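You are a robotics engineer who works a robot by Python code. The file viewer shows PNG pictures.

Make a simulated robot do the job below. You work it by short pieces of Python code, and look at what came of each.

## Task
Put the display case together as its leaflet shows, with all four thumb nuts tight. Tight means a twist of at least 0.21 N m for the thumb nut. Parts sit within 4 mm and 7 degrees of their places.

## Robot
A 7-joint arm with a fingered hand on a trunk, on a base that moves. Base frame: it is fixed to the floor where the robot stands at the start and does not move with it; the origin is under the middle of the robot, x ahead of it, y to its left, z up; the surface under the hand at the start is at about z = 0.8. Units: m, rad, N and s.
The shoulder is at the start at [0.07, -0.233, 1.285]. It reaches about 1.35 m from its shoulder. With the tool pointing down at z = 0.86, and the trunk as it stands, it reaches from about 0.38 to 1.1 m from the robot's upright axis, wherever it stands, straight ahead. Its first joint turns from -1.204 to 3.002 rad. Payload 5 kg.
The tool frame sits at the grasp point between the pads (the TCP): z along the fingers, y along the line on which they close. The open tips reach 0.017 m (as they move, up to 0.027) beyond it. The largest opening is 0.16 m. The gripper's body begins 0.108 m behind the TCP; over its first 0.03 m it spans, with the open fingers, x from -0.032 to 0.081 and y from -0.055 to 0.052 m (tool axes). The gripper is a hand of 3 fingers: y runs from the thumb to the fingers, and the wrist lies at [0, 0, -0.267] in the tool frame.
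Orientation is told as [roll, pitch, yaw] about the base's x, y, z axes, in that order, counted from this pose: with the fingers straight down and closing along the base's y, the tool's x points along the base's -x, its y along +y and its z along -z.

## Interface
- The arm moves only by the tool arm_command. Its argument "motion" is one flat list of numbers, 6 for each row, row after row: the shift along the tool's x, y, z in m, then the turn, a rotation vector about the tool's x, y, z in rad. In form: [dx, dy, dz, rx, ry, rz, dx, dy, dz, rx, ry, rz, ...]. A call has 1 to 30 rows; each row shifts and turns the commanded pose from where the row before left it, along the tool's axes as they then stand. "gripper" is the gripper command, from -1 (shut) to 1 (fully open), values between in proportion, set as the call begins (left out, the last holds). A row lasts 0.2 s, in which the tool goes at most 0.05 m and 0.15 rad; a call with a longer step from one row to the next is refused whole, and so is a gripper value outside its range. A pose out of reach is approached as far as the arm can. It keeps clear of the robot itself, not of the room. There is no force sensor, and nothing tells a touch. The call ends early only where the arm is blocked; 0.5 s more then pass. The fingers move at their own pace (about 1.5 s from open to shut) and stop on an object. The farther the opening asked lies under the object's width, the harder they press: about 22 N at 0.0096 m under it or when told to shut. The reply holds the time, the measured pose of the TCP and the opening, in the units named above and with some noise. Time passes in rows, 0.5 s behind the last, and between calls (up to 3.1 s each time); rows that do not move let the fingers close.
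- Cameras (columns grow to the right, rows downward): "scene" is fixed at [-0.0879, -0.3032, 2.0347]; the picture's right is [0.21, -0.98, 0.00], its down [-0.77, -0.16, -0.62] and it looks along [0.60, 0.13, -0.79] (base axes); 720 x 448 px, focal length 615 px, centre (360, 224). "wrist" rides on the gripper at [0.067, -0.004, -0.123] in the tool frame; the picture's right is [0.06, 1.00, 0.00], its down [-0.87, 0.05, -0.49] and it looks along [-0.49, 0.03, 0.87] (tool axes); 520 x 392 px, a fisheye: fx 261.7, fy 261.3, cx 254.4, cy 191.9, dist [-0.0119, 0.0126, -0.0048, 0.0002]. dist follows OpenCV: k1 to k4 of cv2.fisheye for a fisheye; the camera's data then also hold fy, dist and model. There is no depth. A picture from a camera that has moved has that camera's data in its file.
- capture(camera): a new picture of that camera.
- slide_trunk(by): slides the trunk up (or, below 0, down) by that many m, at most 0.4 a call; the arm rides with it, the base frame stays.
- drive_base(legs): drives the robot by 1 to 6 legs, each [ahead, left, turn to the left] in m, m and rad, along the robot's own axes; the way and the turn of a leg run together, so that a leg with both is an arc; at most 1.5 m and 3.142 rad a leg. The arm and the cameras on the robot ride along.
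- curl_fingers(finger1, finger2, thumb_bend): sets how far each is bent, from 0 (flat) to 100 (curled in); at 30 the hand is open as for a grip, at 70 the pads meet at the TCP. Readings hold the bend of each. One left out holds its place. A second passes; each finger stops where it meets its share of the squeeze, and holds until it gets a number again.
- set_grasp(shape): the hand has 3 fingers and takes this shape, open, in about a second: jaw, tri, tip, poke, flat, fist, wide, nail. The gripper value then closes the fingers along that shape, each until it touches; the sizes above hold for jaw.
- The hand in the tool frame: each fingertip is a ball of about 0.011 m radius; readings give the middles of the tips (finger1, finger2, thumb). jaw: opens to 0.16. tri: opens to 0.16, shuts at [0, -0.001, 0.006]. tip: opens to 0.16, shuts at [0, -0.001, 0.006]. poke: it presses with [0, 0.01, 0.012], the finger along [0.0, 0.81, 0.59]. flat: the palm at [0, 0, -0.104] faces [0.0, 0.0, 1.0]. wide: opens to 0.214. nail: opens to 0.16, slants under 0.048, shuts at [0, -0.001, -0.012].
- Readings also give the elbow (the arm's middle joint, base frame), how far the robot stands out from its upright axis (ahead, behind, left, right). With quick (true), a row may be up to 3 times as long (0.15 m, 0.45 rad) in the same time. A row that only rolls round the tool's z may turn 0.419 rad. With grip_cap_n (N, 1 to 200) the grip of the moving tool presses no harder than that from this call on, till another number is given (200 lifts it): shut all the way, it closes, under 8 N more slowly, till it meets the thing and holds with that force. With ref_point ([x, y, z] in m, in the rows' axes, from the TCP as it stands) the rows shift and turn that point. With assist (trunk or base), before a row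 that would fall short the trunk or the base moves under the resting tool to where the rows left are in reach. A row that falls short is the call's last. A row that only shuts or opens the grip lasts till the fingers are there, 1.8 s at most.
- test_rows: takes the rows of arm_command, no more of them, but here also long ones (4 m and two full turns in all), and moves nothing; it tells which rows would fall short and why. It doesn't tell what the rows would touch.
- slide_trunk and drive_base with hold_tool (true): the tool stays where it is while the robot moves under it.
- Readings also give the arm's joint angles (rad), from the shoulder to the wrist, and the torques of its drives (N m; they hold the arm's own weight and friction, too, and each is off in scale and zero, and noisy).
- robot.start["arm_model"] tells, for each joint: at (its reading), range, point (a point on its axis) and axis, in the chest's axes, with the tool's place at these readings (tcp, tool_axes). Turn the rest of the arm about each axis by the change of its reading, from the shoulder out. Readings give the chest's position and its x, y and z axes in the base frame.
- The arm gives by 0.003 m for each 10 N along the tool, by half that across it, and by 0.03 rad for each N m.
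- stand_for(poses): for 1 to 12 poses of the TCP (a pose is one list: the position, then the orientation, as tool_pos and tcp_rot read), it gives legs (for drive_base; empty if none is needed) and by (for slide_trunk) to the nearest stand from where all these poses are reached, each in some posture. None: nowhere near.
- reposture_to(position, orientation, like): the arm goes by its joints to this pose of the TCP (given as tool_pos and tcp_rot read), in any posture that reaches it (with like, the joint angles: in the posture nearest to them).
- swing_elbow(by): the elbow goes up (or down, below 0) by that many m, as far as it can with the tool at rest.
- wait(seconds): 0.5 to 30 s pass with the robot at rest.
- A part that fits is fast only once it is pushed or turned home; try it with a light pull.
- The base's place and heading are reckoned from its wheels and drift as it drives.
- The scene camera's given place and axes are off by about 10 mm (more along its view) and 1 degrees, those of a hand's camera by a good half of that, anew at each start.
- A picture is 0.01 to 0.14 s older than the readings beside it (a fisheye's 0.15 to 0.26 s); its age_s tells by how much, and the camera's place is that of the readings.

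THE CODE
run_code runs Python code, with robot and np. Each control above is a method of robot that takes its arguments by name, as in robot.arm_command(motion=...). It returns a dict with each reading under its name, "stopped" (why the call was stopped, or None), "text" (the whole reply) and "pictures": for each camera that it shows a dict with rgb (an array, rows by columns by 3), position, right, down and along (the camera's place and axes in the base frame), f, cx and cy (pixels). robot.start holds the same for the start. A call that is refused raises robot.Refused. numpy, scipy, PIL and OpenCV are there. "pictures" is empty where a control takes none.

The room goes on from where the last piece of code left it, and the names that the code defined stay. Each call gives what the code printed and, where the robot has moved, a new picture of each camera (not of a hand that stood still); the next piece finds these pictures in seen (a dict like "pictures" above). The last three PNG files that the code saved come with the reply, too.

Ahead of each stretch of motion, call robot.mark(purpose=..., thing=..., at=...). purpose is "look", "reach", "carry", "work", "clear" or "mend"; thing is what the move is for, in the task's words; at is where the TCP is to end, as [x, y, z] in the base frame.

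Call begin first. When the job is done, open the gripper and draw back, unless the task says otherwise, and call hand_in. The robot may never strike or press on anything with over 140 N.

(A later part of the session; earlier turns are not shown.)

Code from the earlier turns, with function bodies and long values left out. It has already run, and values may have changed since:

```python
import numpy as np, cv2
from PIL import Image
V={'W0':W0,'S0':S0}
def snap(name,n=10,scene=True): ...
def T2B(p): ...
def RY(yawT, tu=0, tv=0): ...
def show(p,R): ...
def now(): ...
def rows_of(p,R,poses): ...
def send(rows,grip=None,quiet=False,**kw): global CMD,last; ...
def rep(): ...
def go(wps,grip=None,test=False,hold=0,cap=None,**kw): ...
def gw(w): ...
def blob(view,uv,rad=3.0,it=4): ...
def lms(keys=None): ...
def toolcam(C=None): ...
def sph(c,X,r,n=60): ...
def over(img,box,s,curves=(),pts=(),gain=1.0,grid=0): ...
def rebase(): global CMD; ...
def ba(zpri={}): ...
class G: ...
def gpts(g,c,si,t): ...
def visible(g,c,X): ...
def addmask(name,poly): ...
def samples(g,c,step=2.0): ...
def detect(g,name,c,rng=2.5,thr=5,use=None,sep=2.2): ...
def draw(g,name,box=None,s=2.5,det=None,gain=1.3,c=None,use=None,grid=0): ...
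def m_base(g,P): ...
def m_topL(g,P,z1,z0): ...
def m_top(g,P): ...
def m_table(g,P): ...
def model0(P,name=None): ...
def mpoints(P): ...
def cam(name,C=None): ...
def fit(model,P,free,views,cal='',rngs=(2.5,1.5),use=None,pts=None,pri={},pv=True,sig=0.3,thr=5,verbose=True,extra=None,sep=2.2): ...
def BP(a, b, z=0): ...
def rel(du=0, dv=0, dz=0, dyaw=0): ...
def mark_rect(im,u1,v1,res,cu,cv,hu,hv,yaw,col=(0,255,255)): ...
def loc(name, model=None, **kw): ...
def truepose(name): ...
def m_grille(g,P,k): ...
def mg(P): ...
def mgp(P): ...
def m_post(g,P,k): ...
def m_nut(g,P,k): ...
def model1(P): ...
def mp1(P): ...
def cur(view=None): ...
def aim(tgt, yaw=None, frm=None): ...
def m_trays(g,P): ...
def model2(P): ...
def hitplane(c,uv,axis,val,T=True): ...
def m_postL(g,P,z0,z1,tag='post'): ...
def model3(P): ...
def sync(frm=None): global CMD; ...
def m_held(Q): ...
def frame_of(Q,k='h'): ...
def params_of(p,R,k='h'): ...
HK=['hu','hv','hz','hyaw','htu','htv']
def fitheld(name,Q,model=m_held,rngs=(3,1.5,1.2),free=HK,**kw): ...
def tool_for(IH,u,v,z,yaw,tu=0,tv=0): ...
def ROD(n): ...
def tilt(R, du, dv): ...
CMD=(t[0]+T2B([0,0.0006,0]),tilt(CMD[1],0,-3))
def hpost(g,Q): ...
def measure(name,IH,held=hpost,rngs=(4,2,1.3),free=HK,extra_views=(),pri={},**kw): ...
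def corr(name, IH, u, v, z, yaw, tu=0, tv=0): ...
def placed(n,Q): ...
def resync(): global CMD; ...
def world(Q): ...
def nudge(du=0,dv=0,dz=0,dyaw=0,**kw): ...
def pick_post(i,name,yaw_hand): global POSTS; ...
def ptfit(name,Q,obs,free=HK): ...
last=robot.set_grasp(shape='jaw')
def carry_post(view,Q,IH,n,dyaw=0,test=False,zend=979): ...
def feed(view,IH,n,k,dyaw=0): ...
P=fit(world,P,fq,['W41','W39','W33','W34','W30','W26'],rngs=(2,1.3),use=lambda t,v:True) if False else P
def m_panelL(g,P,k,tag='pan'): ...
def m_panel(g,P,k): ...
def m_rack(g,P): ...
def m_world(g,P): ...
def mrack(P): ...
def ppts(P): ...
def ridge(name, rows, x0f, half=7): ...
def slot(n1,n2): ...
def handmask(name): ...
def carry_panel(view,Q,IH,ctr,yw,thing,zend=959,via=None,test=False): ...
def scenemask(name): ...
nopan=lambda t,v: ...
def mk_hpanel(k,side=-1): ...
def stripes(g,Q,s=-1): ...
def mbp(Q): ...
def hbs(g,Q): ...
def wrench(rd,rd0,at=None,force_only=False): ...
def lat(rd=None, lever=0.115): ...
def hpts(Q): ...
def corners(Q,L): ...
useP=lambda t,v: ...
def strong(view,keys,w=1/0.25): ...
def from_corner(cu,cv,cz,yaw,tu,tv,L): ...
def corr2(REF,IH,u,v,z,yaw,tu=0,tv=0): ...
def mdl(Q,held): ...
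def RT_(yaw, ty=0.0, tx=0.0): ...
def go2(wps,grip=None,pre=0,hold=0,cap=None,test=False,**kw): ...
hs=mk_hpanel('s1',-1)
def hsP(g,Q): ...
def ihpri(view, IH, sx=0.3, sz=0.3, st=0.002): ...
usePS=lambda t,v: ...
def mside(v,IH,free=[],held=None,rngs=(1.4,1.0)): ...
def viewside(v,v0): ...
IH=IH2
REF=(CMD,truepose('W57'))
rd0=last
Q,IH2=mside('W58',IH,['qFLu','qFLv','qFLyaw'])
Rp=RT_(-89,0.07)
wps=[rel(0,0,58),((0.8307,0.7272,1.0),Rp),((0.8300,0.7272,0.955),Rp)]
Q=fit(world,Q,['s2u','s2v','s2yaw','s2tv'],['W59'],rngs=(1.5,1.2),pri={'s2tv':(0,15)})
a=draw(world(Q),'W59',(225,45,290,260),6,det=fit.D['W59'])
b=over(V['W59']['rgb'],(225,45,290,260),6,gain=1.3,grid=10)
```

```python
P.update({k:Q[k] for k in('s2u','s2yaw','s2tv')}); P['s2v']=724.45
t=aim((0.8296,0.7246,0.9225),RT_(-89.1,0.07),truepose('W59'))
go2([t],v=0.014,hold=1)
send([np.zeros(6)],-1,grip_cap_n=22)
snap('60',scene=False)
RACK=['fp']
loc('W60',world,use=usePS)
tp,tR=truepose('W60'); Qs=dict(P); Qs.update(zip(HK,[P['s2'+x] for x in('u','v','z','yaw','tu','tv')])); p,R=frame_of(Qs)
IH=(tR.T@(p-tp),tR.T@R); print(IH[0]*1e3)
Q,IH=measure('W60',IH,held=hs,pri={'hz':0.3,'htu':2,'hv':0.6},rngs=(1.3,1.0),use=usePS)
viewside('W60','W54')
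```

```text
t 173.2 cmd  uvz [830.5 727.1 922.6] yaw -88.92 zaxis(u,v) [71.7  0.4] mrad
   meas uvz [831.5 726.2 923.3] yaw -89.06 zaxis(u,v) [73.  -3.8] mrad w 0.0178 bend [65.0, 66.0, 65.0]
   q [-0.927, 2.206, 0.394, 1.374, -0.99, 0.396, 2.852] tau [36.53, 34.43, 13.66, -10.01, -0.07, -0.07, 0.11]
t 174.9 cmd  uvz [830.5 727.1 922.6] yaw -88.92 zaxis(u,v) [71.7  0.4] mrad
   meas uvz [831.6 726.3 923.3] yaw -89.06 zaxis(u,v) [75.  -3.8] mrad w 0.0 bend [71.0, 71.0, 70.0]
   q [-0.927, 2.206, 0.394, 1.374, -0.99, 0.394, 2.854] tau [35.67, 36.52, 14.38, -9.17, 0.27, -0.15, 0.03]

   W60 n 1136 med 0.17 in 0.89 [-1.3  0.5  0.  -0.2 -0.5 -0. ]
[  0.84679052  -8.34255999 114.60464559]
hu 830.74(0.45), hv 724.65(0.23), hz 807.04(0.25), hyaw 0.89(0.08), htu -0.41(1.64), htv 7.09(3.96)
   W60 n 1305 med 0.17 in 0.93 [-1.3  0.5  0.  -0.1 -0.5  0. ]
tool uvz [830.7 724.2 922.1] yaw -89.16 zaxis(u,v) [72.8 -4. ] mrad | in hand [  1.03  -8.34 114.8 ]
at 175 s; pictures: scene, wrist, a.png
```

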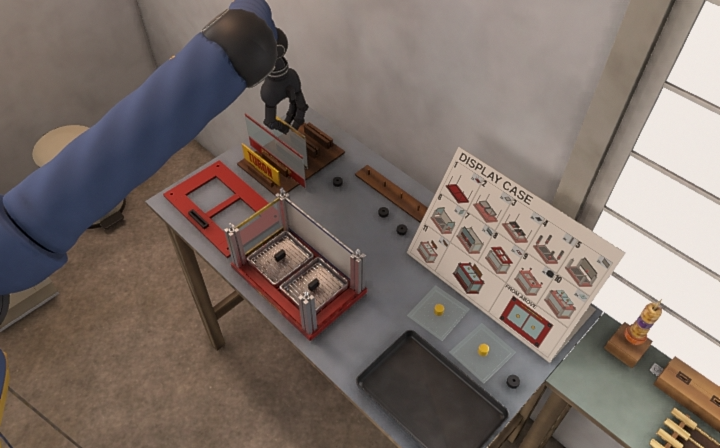

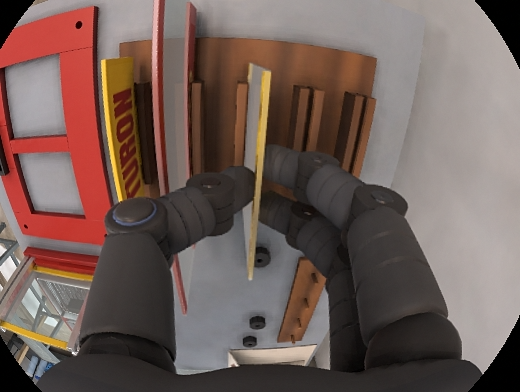

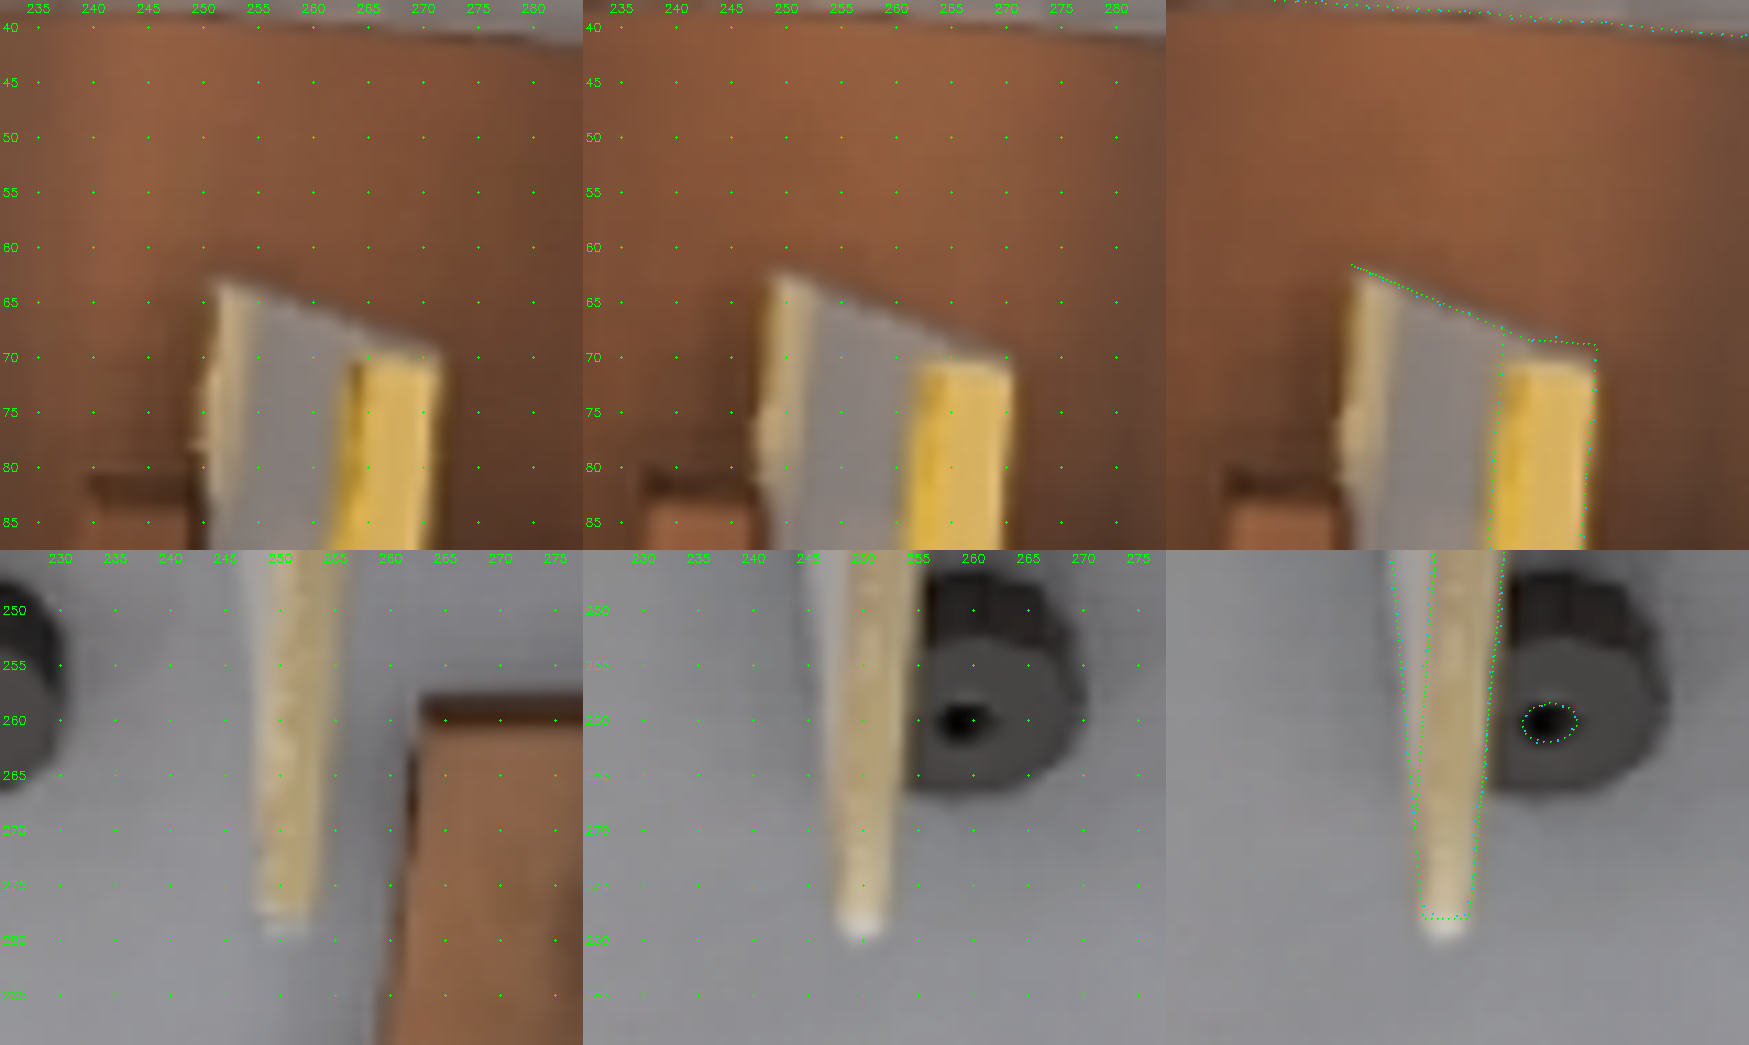

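```python
cR=(ROD('BR')+ROD('FR'))/2; print(cR)
carry_panel('W60',Q,IH,cR+np.array([-1.2,-0.5]),90.85,'side pane',zend=976,test=True)
carry_panel('W60',Q,IH,cR+np.array([-1.2,-0.5]),90.85,'side pane',zend=976)
snap('61'); scenemask('S61')
Q,IH2=mside('W61',IH,['qFRu','qFRv','qFRyaw'])
viewside('W61','W60')
Image.fromarray(draw(measure.g,'S61',(285,210,375,320),8)).save('b.png')
```

```text
[579.04762572 275.04855035]
20 every row is in reach
fingertips at the last pose, as now bent (base frame): [[0.627, -0.072, 1.086], [0.653, -0.088, 1.086], [0.629, -0.097, 1.086]]
t 180.5 cmd  uvz [ 578.1  276.6 1091.6] yaw 1.04 zaxis(u,v) [-0.7 78.8] mrad
   meas uvz [ 576.3  276.5 1091.4] yaw 0.61 zaxis(u,v) [ 0.1 81.9] mrad w 0.0 bend [71.0, 71.0, 70.0]
   q [0.614, 2.365, -0.991, 2.058, -1.011, 0.494, 0.963] tau [-4.24, 50.85, 14.94, -8.99, 0.24, 0.05, 0.13]
hu 575.24(0.34), hv 275.28(0.20), hz 975.64(0.37), hyaw 90.54(0.09), htu -10.40(1.52), htv 2.66(2.09), qFRu 503.03(0.19), qFRv 273.72(0.23), qFRyaw 1.66(0.83)
   W61 n 1337 med 0.18 in 0.85 [-1.6 -0.7  0.5  0.2  0.2  1.4]
tool uvz [ 576.   275.4 1090.8] yaw 0.63 zaxis(u,v) [ 1.4 80.5] mrad | in hand [  1.03  -9.35 114.79]
[[642.7 275.9 975.5]
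 [507.7 274.6 975.8]]
at 181 s; pictures: scene, wrist, a.png, b.png
```

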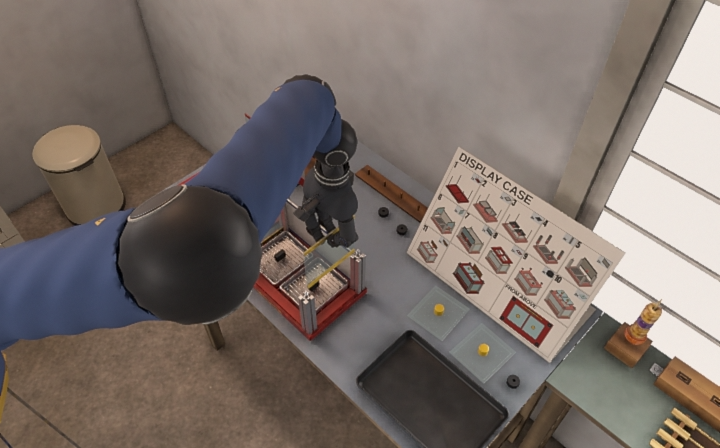

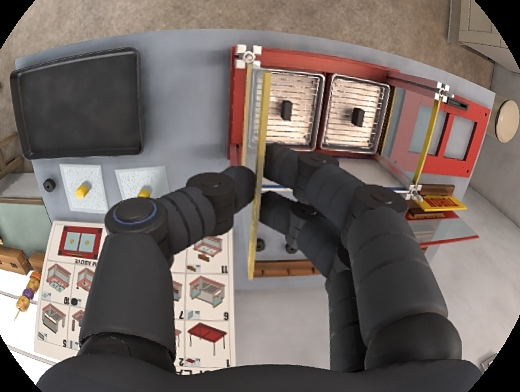

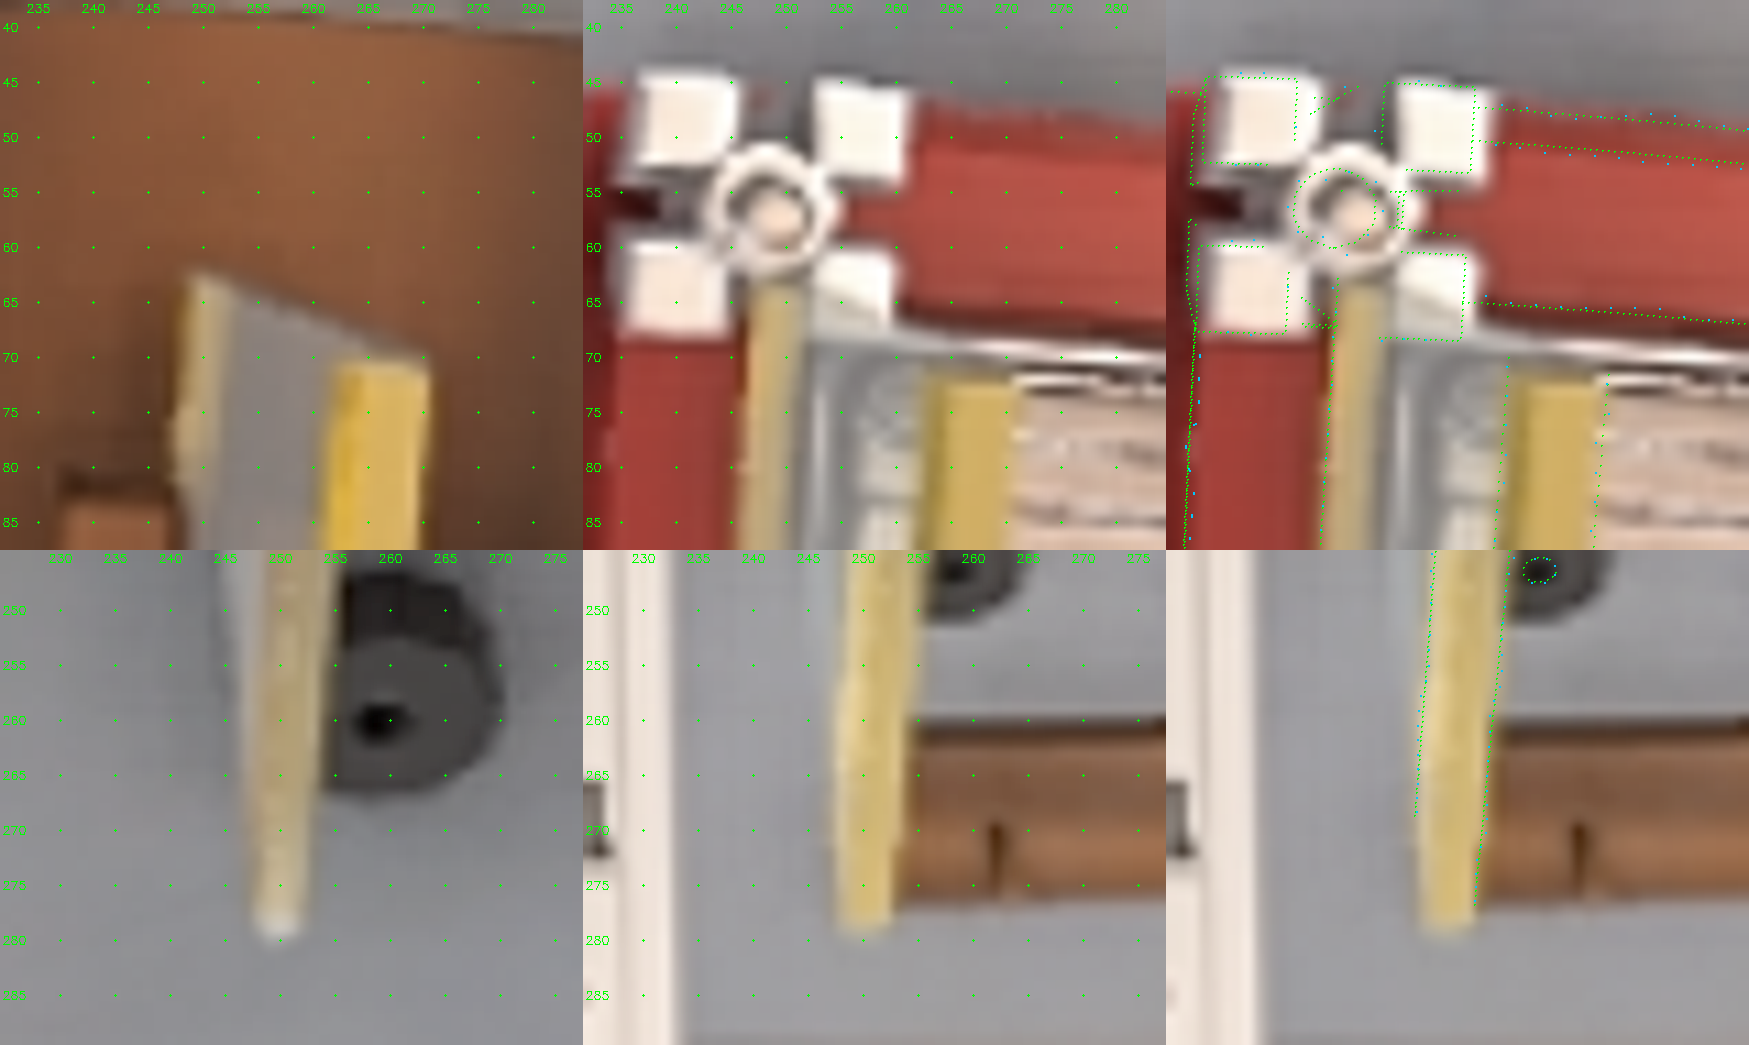

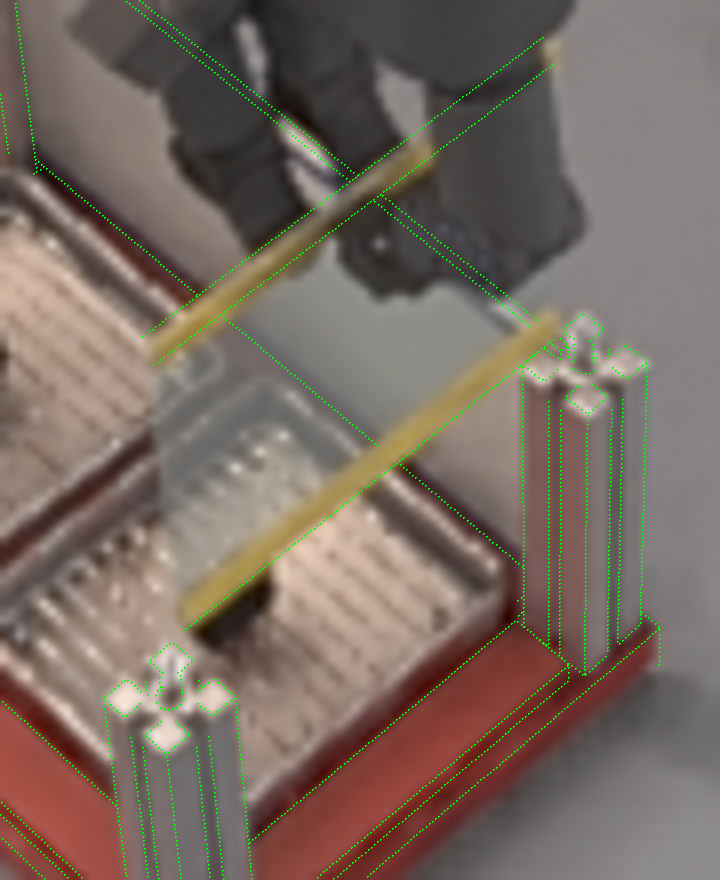

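```python
P['qFRv']=275.2
IHb=(IH2[0]+np.array([-0.0006,0,0.0004]),IH2[1])
Q,IH2=mside('W61',IHb,['qFRu','qFRv','qFRyaw'],rngs=(2,1.4,1.0))
viewside('W61','W60'); print(ROD('FR'),ROD('BR'))
```

```text
hu 575.85(0.34), hv 275.29(0.20), hz 975.25(0.37), hyaw 90.53(0.09), htu -10.80(1.52), htv 2.69(2.09), qFRu 503.12(0.18), qFRv 275.73(0.21), qFRyaw 1.39(0.82)
   W61 n 1336 med 0.18 in 0.86 [-1.6 -0.7  0.4  0.2  0.2  1.4]
tool uvz [ 576.   275.4 1090.8] yaw 0.63 zaxis(u,v) [ 1.3 80.5] mrad | in hand [  0.43  -9.38 115.2 ]
[[643.3 275.9 975.1]
 [508.3 274.7 975.4]]
[504.08205586 273.87288056] [654.01319559 276.22422015]
at 181 s; pictures: a.png
```

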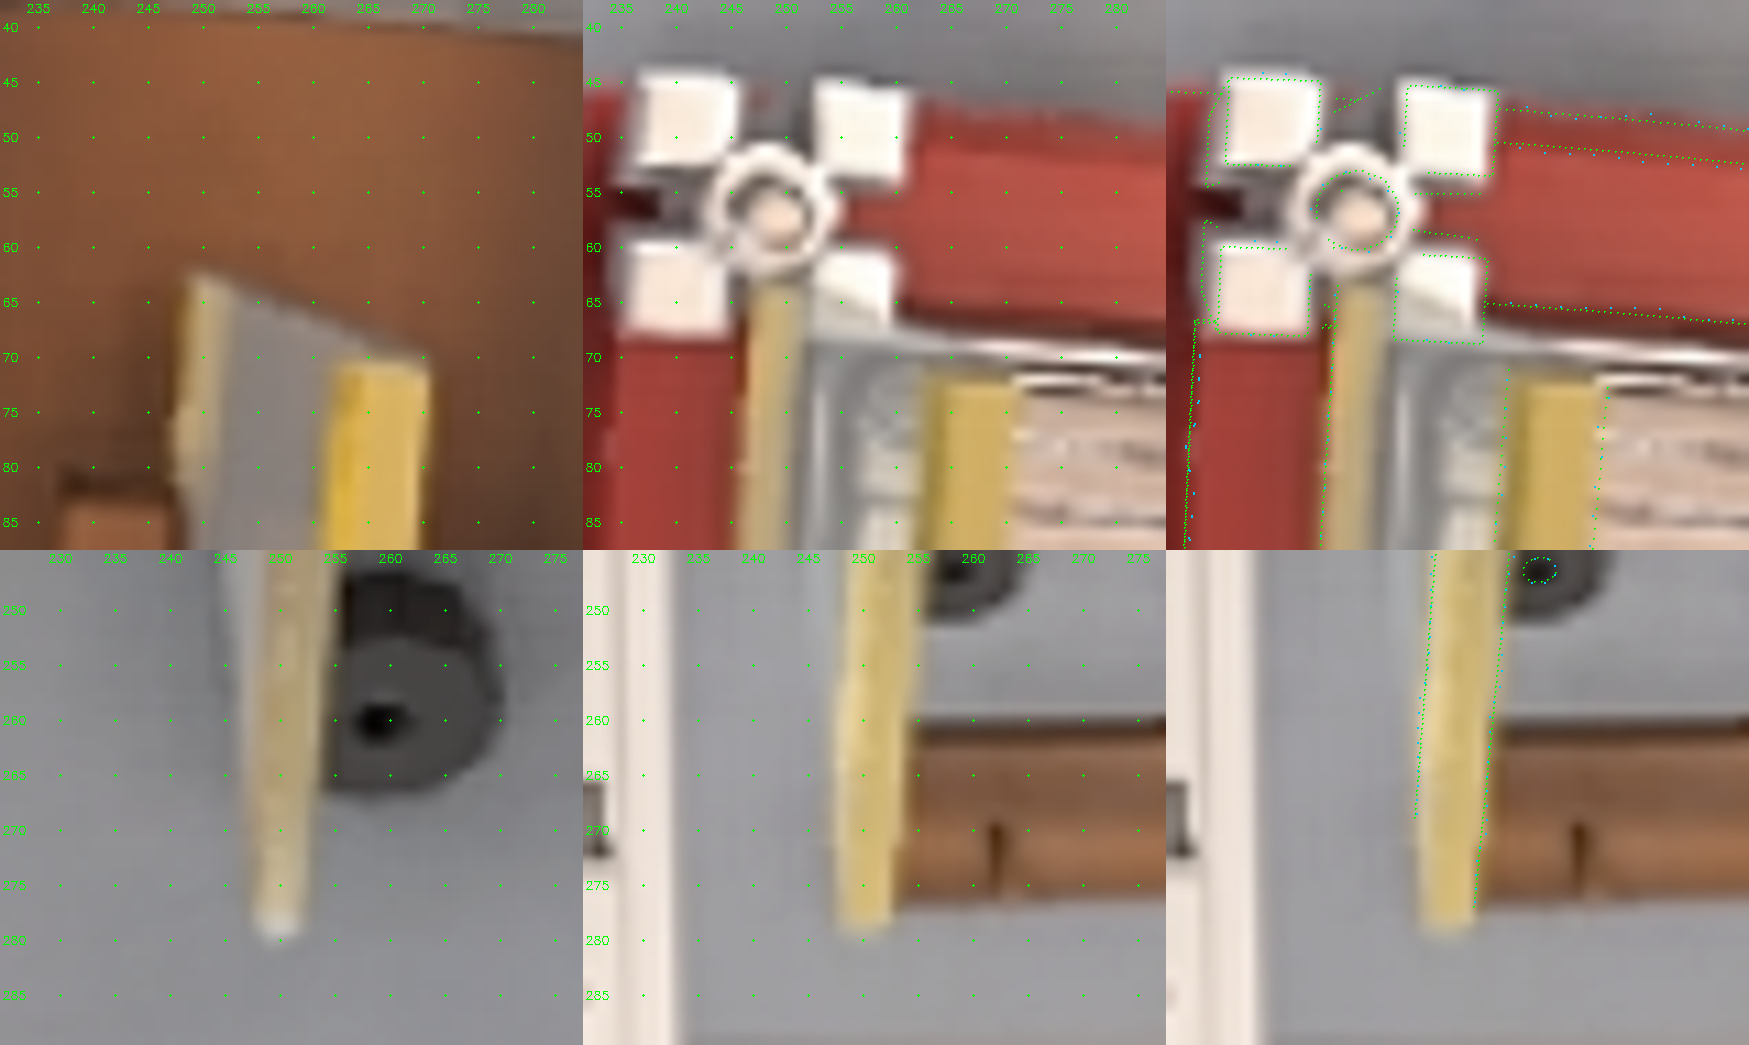

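```python
P.update(qFRu=503.5,qFRv=274.9,qFRyaw=1.0)
IH=IH2; REF=(CMD,truepose('W61'))
a=corr2(REF,IH,578.3,275.6,968,90.65,0,0); b=corr2(REF,IH,578.3,275.6,955,90.65,0,0)
go2([a,b],v=0.009,hold=2)
snap('62'); scenemask('S62')
Q,IH2=mside('W62',IH,['qFRu','qFRv','qFRyaw'],rngs=(1.6,1.2))
viewside('W62','W61')
Image.fromarray(draw(measure.g,'S62',(285,210,375,320),8)).save('b.png')
```

```text
t 181.7 cmd  uvz [ 580.2  275.6 1071.3] yaw 1.15 zaxis(u,v) [ 1.8 89.5] mrad
   meas uvz [ 580.8  276.3 1070.3] yaw 1.13 zaxis(u,v) [ 4.2 88. ] mrad w 0.0 bend [71.0, 71.0, 70.0]
   q [0.625, 2.342, -1.026, 2.056, -0.988, 0.463, 0.955] tau [-3.9, 53.41, 15.57, -8.88, 0.31, -0.01, 0.08]
hu 580.28(0.33), hv 275.94(0.19), hz 953.81(0.35), hyaw 91.10(0.09), htu -2.85(1.53), htv -2.19(2.08), qFRu 503.17(0.17), qFRv 274.95(0.16), qFRyaw 0.53(0.57)
   W62 n 1408 med 0.18 in 0.84 [-0.9 -1.2  0.1 -0.3  1.   0.8]
tool uvz [ 579.9  275.1 1069.4] yaw 1.18 zaxis(u,v) [ 5.3 88.5] mrad | in hand [  0.43  -9.38 115.2 ]
[[647.8 277.2 954. ]
 [512.8 274.6 953.7]]
at 182 s; pictures: scene, wrist, a.png, b.png
```

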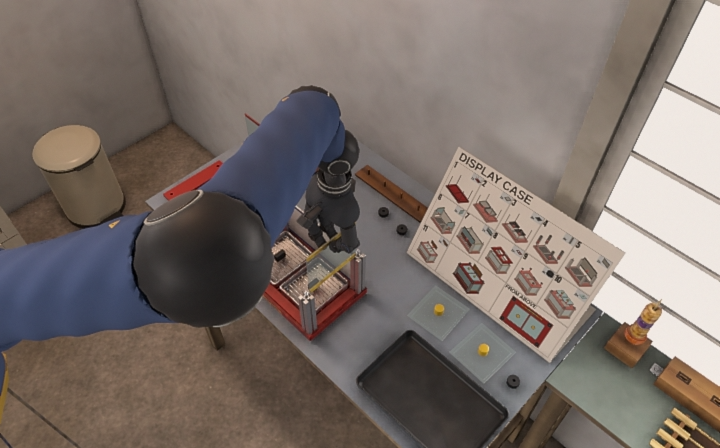

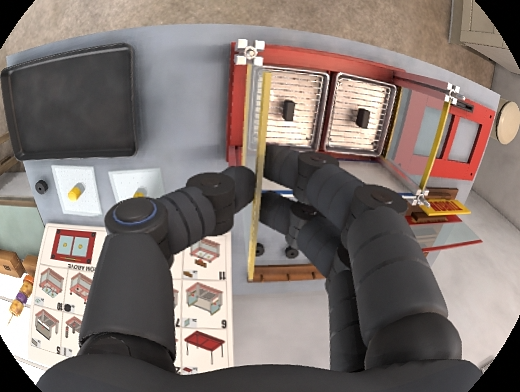

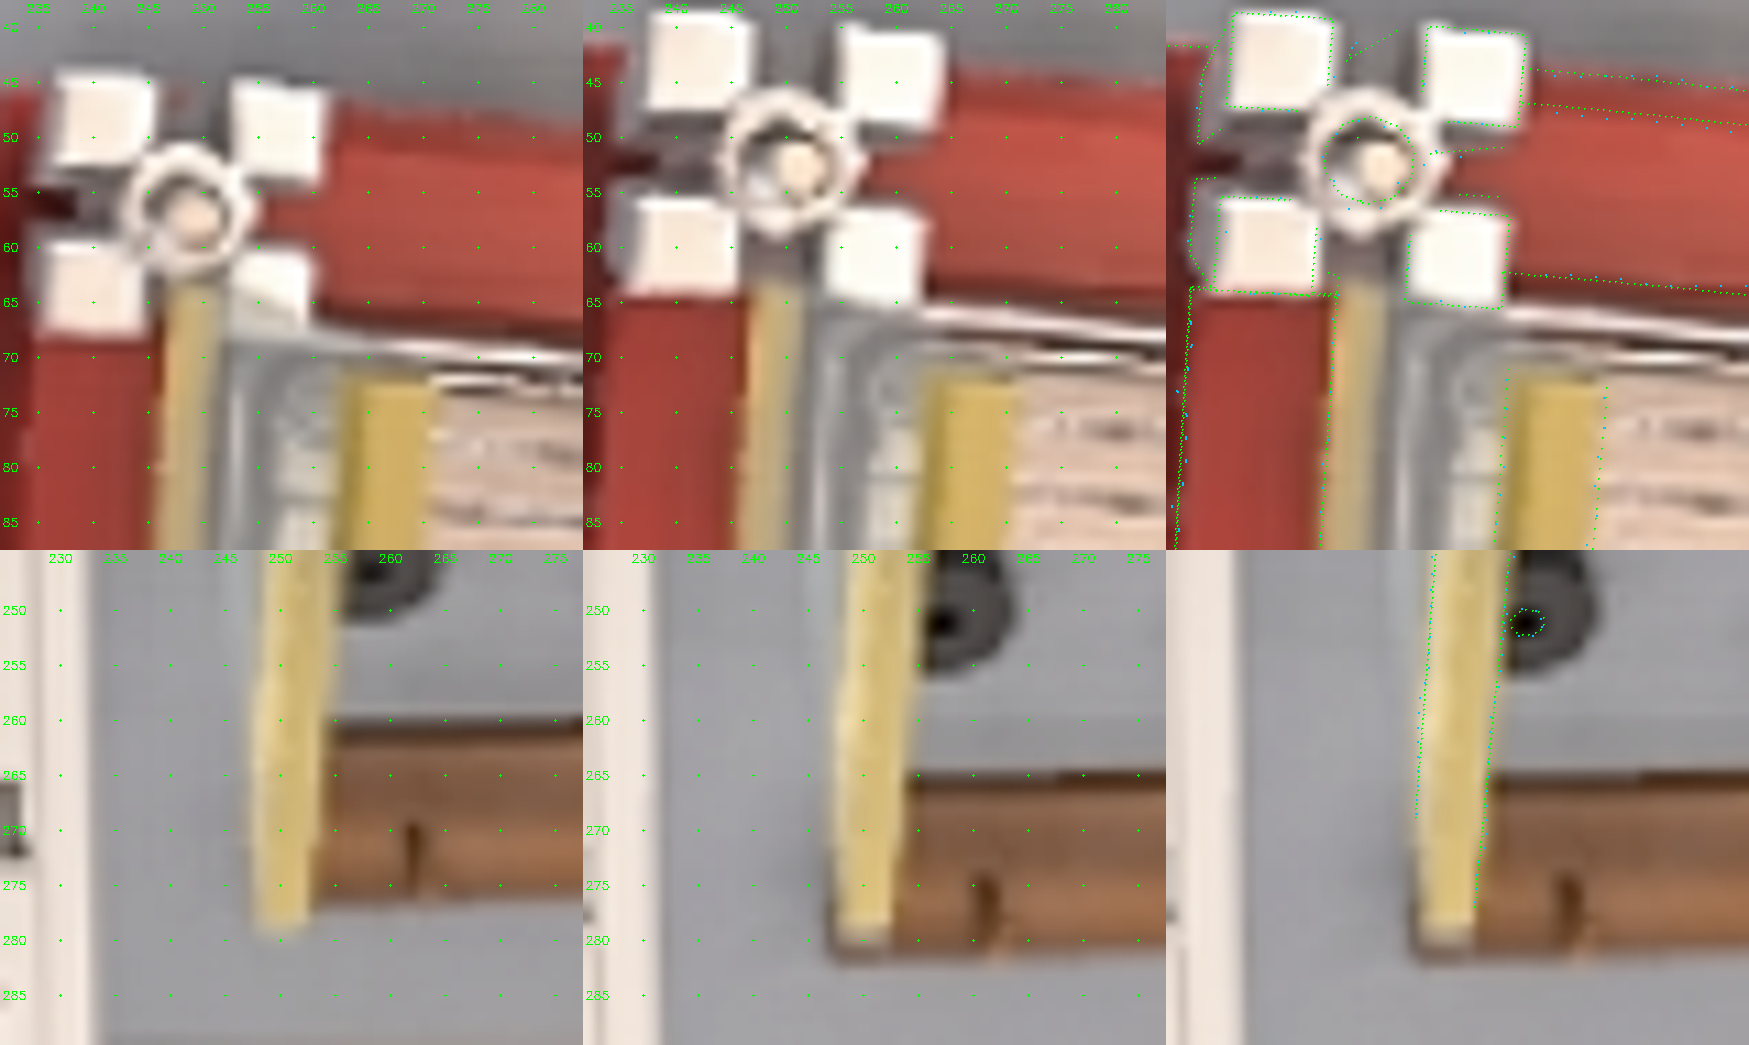

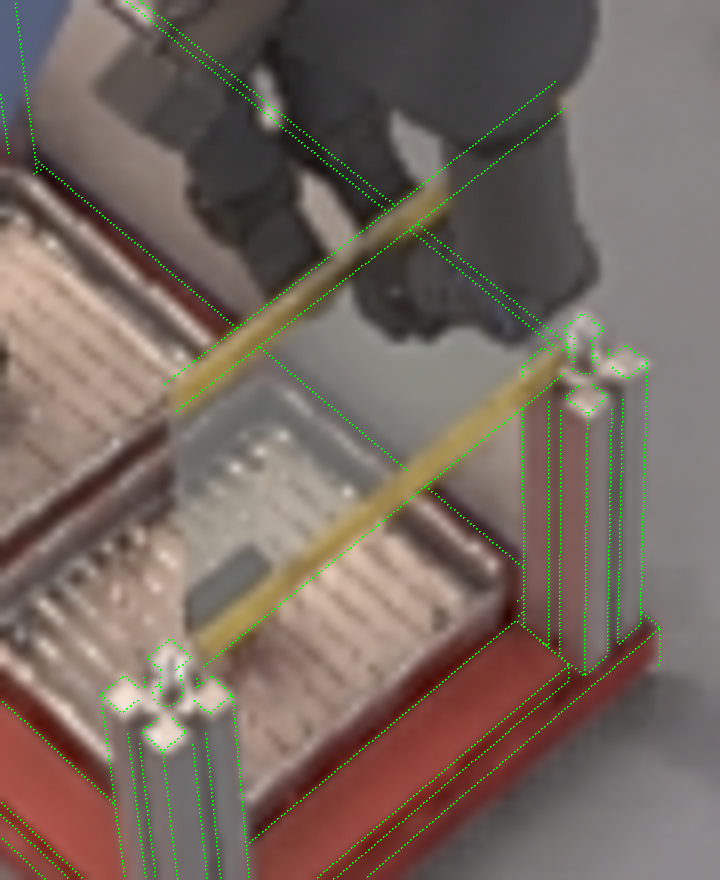

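```python
P.update({k:Q[k] for k in('qFRu','qFRv','qFRyaw')})
IH=IH2; REF=(CMD,truepose('W62'))
a=corr2(REF,IH,578.3,275.6,952.6,90.8,-2,-2)
go2([a],v=0.005,hold=2)
snap('63',scene=False)
Q,IH2=mside('W63',IH,['qFRu','qFRv','qFRyaw'],rngs=(1.6,1.2))
viewside('W63','W62')
```

```text
t 182.4 cmd  uvz [ 578.3  275.2 1070.1] yaw 0.86 zaxis(u,v) [ 2.1 90.4] mrad
   meas uvz [ 579.2  275.4 1068.6] yaw 0.67 zaxis(u,v) [ 3.9 89.9] mrad w 0.0 bend [71.0, 71.0, 70.0]
   q [0.628, 2.342, -1.03, 2.059, -0.988, 0.459, 0.963] tau [-4.4, 51.99, 15.78, -8.97, 0.29, 0.15, 0.07]
hu 578.07(0.33), hv 275.28(0.19), hz 952.83(0.35), hyaw 90.57(0.09), htu -2.46(1.53), htv -2.01(2.08), qFRu 502.98(0.16), qFRv 274.98(0.16), qFRyaw 0.84(0.57)
   W63 n 1403 med 0.16 in 0.86 [-1.8 -0.7 -0.3  0.1  0.9 -0.3]
tool uvz [ 577.7  274.4 1068.4] yaw 0.65 zaxis(u,v) [ 5.9 88.8] mrad | in hand [  0.43  -9.38 115.2 ]
[[645.6 276.  953. ]
 [510.6 274.6 952.7]]
at 182 s; pictures: scene, wrist, a.png
```

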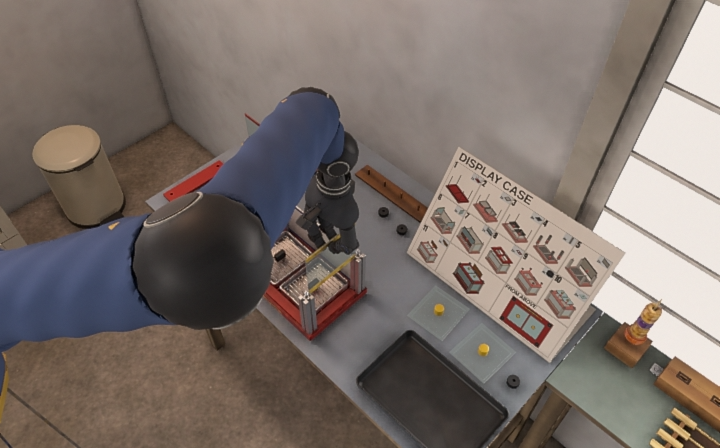

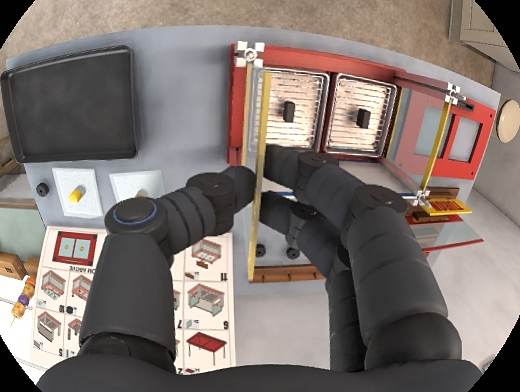

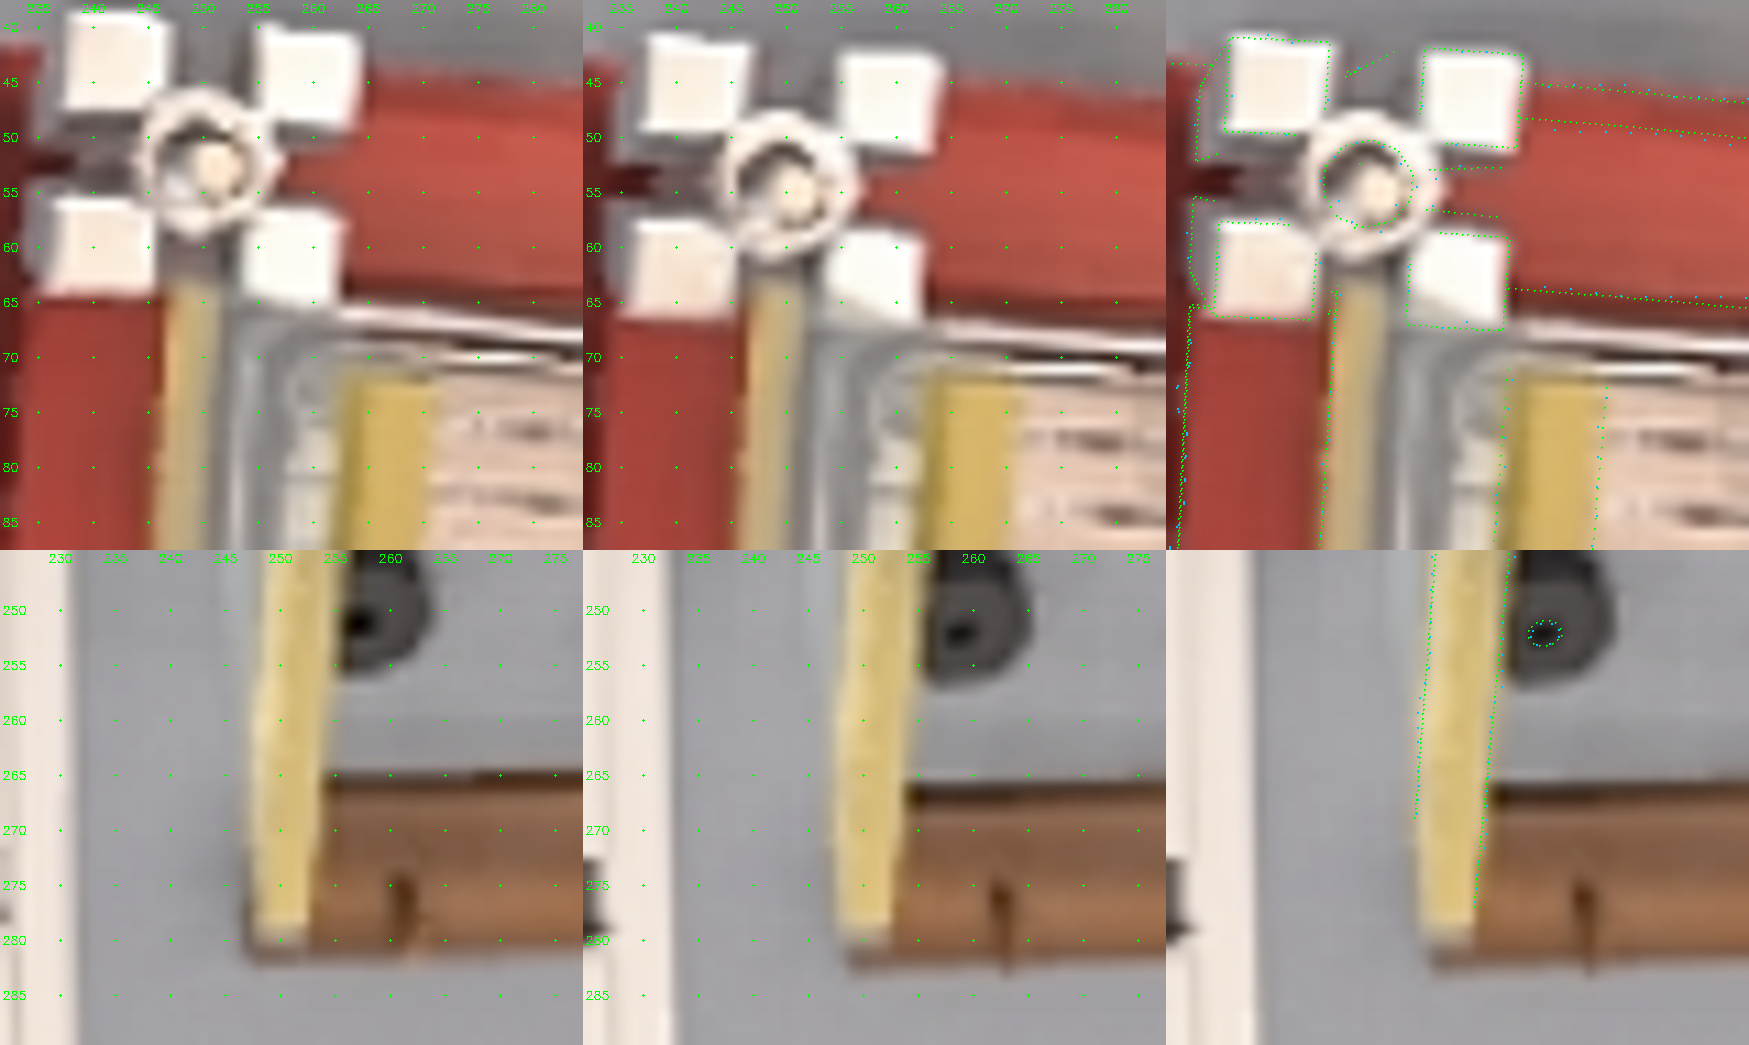

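```python
rd0=last
go2([rel(0,0.1,-10.5)],v=0.005,hold=2)
snap('64'); print(lat(),wrench(last,rd0))
Q,IH2=mside('W64',IH,['qFRu','qFRv','qFRyaw'],rngs=(1.6,1.2))
viewside('W64','W63')
Image.fromarray(draw(measure.g,'S64',(285,210,375,320),8)).save('b.png')
```

```text
t 183.5 cmd  uvz [ 578.3  275.3 1059.6] yaw 0.86 zaxis(u,v) [ 2.1 90.4] mrad
   meas uvz [ 580.   275.6 1059.8] yaw 0.73 zaxis(u,v) [ 5.8 89. ] mrad w 0.0 bend [71.0, 71.0, 70.0]
   q [0.63, 2.334, -1.044, 2.061, -0.979, 0.445, 0.965] tau [-3.95, 52.39, 15.59, -8.28, 0.43, 0.09, 0.1]
[-0.4 -0.9] ([array([2.79, 0.37, 0.33]), array([-0.38,  0.99,  0.11])], array([-0.,  0., -0.,  0.,  0.,  0.,  0.]))
hu 578.50(0.33), hv 274.83(0.19), hz 943.32(0.35), hyaw 90.56(0.09), htu -2.14(1.54), htv -0.88(2.07), qFRu 503.10(0.17), qFRv 274.78(0.15), qFRyaw 0.85(0.54)
   W64 n 1382 med 0.17 in 0.84 [-0.8 -1.3 -0.2 -0.3  1.3 -0.7]
tool uvz [ 578.3  273.9 1058.9] yaw 0.64 zaxis(u,v) [ 4.8 88.5] mrad | in hand [  0.43  -9.33 115.2 ]
[[646.  275.5 943.4]
 [511.  274.2 943.3]]
at 184 s; pictures: scene, wrist, a.png, b.png
```

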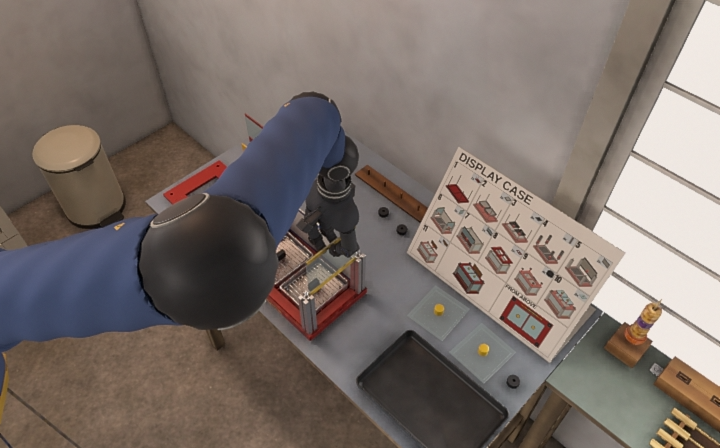

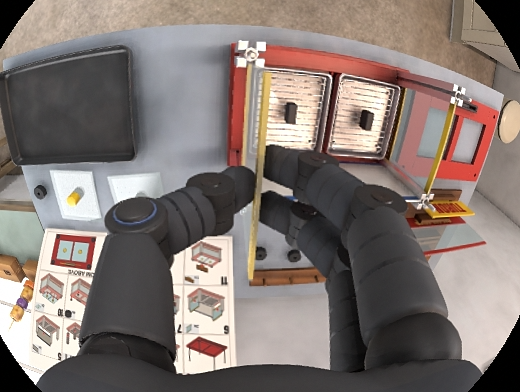

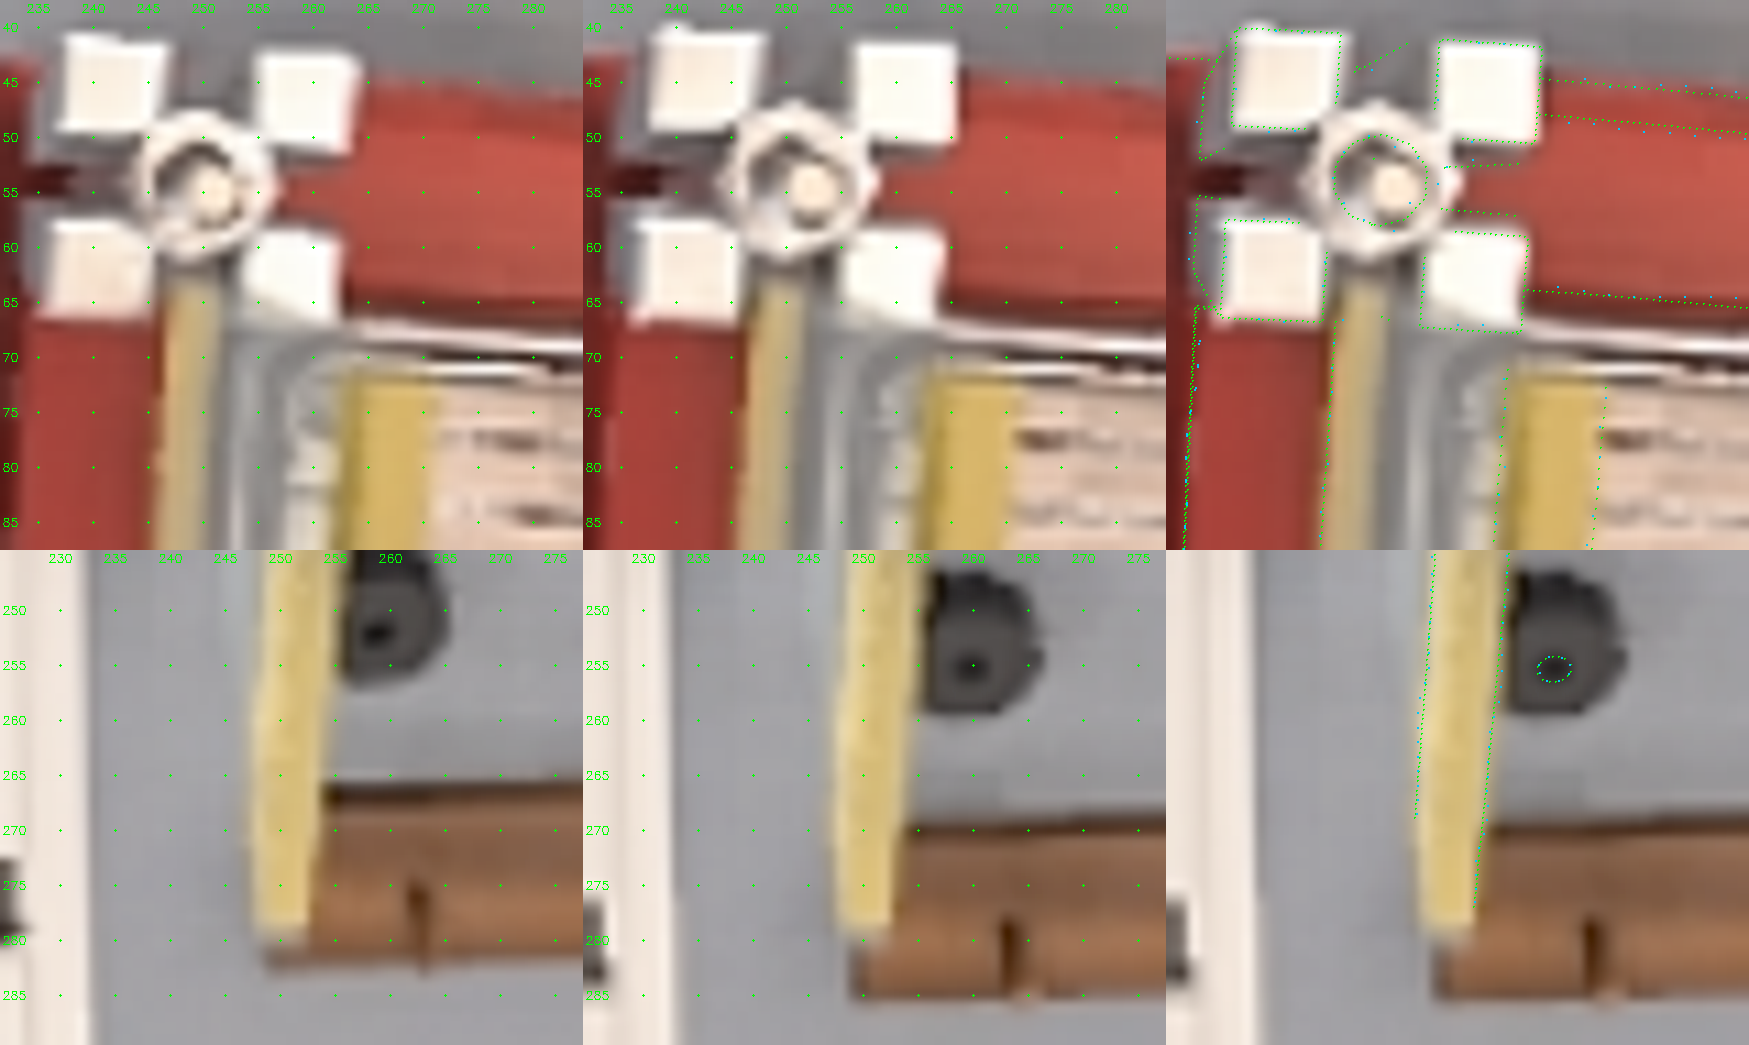

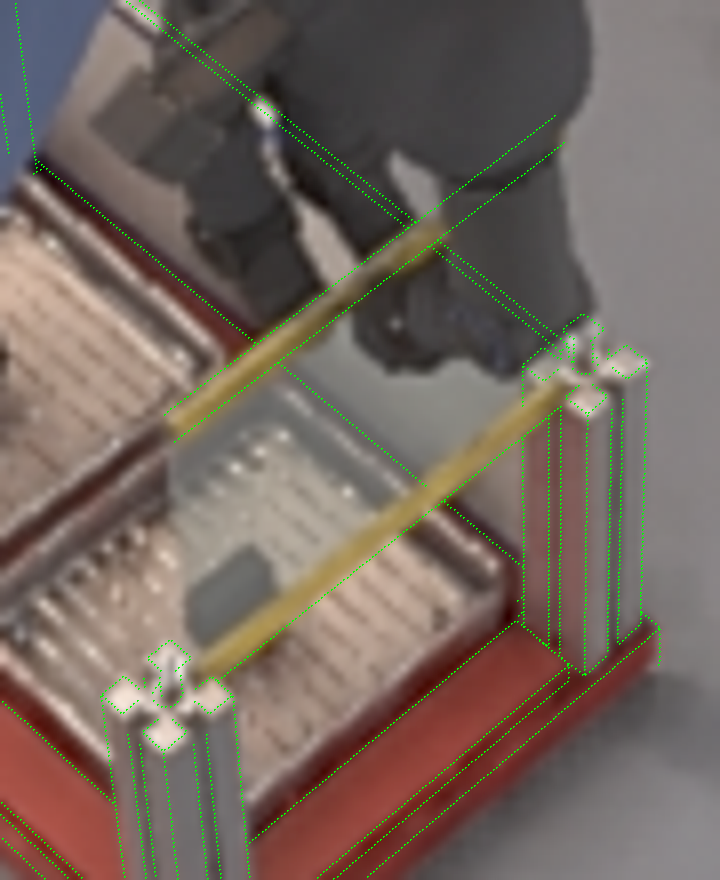

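```python
IH=IH2; REF=(CMD,truepose('W64'))
a=corr2(REF,IH,578.5,275.2,838,90.6,-1,-1); b=corr2(REF,IH,578.5,275.2,828.4,90.6,-1,-1)
rd0=last
go2([a,b],v=[0.02,0.005],blend=0.004,hold=2)
snap('65'); print(lat(),wrench(last,rd0))
Q,IH2=mside('W65',IH,['qFRu','qFRv','qFRyaw','qBRu','qBRv','qBRyaw'])
viewside('W65','W64')
```

```text
t 185.6 cmd  uvz [578.3 275.5 944.7] yaw 0.89 zaxis(u,v) [ 2.1 91.5] mrad
   meas uvz [578.  277.4 943.9] yaw 0.73 zaxis(u,v) [ 5.8 89. ] mrad w 0.0 bend [71.0, 71.0, 70.0]
   q [0.649, 2.21, -1.215, 2.063, -0.867, 0.276, 0.972] tau [-2.18, 55.14, 15.49, -5.85, 0.29, 0.05, 0.08]
[-0.2 -0.6] ([array([ 9.53,  1.27, -4.17]), array([-0.59,  2.8 ,  0.22])], array([-0.9,  0.3,  0.1,  0. ,  0.1,  0. ,  0. ]))
hu 578.17(0.31), hv 275.37(1.38), hz 827.50(0.35), hyaw 90.38(0.10), htu -1.71(11.97), htv -0.40(2.04), qFRu 503.00(0.10), qFRv 274.79(0.11), qFRyaw 0.15(0.20), qBRu 654.12(0.22), qBRv 275.83(0.11), qBRyaw 2.53(0.35)
   W65 n 1609 med 0.21 in 0.76 [-2.  -1.1  0.4  1.   2.  -0.7]
tool uvz [578.  274.4 943.1] yaw 0.63 zaxis(u,v) [ 4.6 88.6] mrad | in hand [  0.43  -9.25 115.2 ]
[[645.7 275.8 827.5]
 [510.7 274.9 827.5]]
at 186 s; pictures: scene, wrist, a.png
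```

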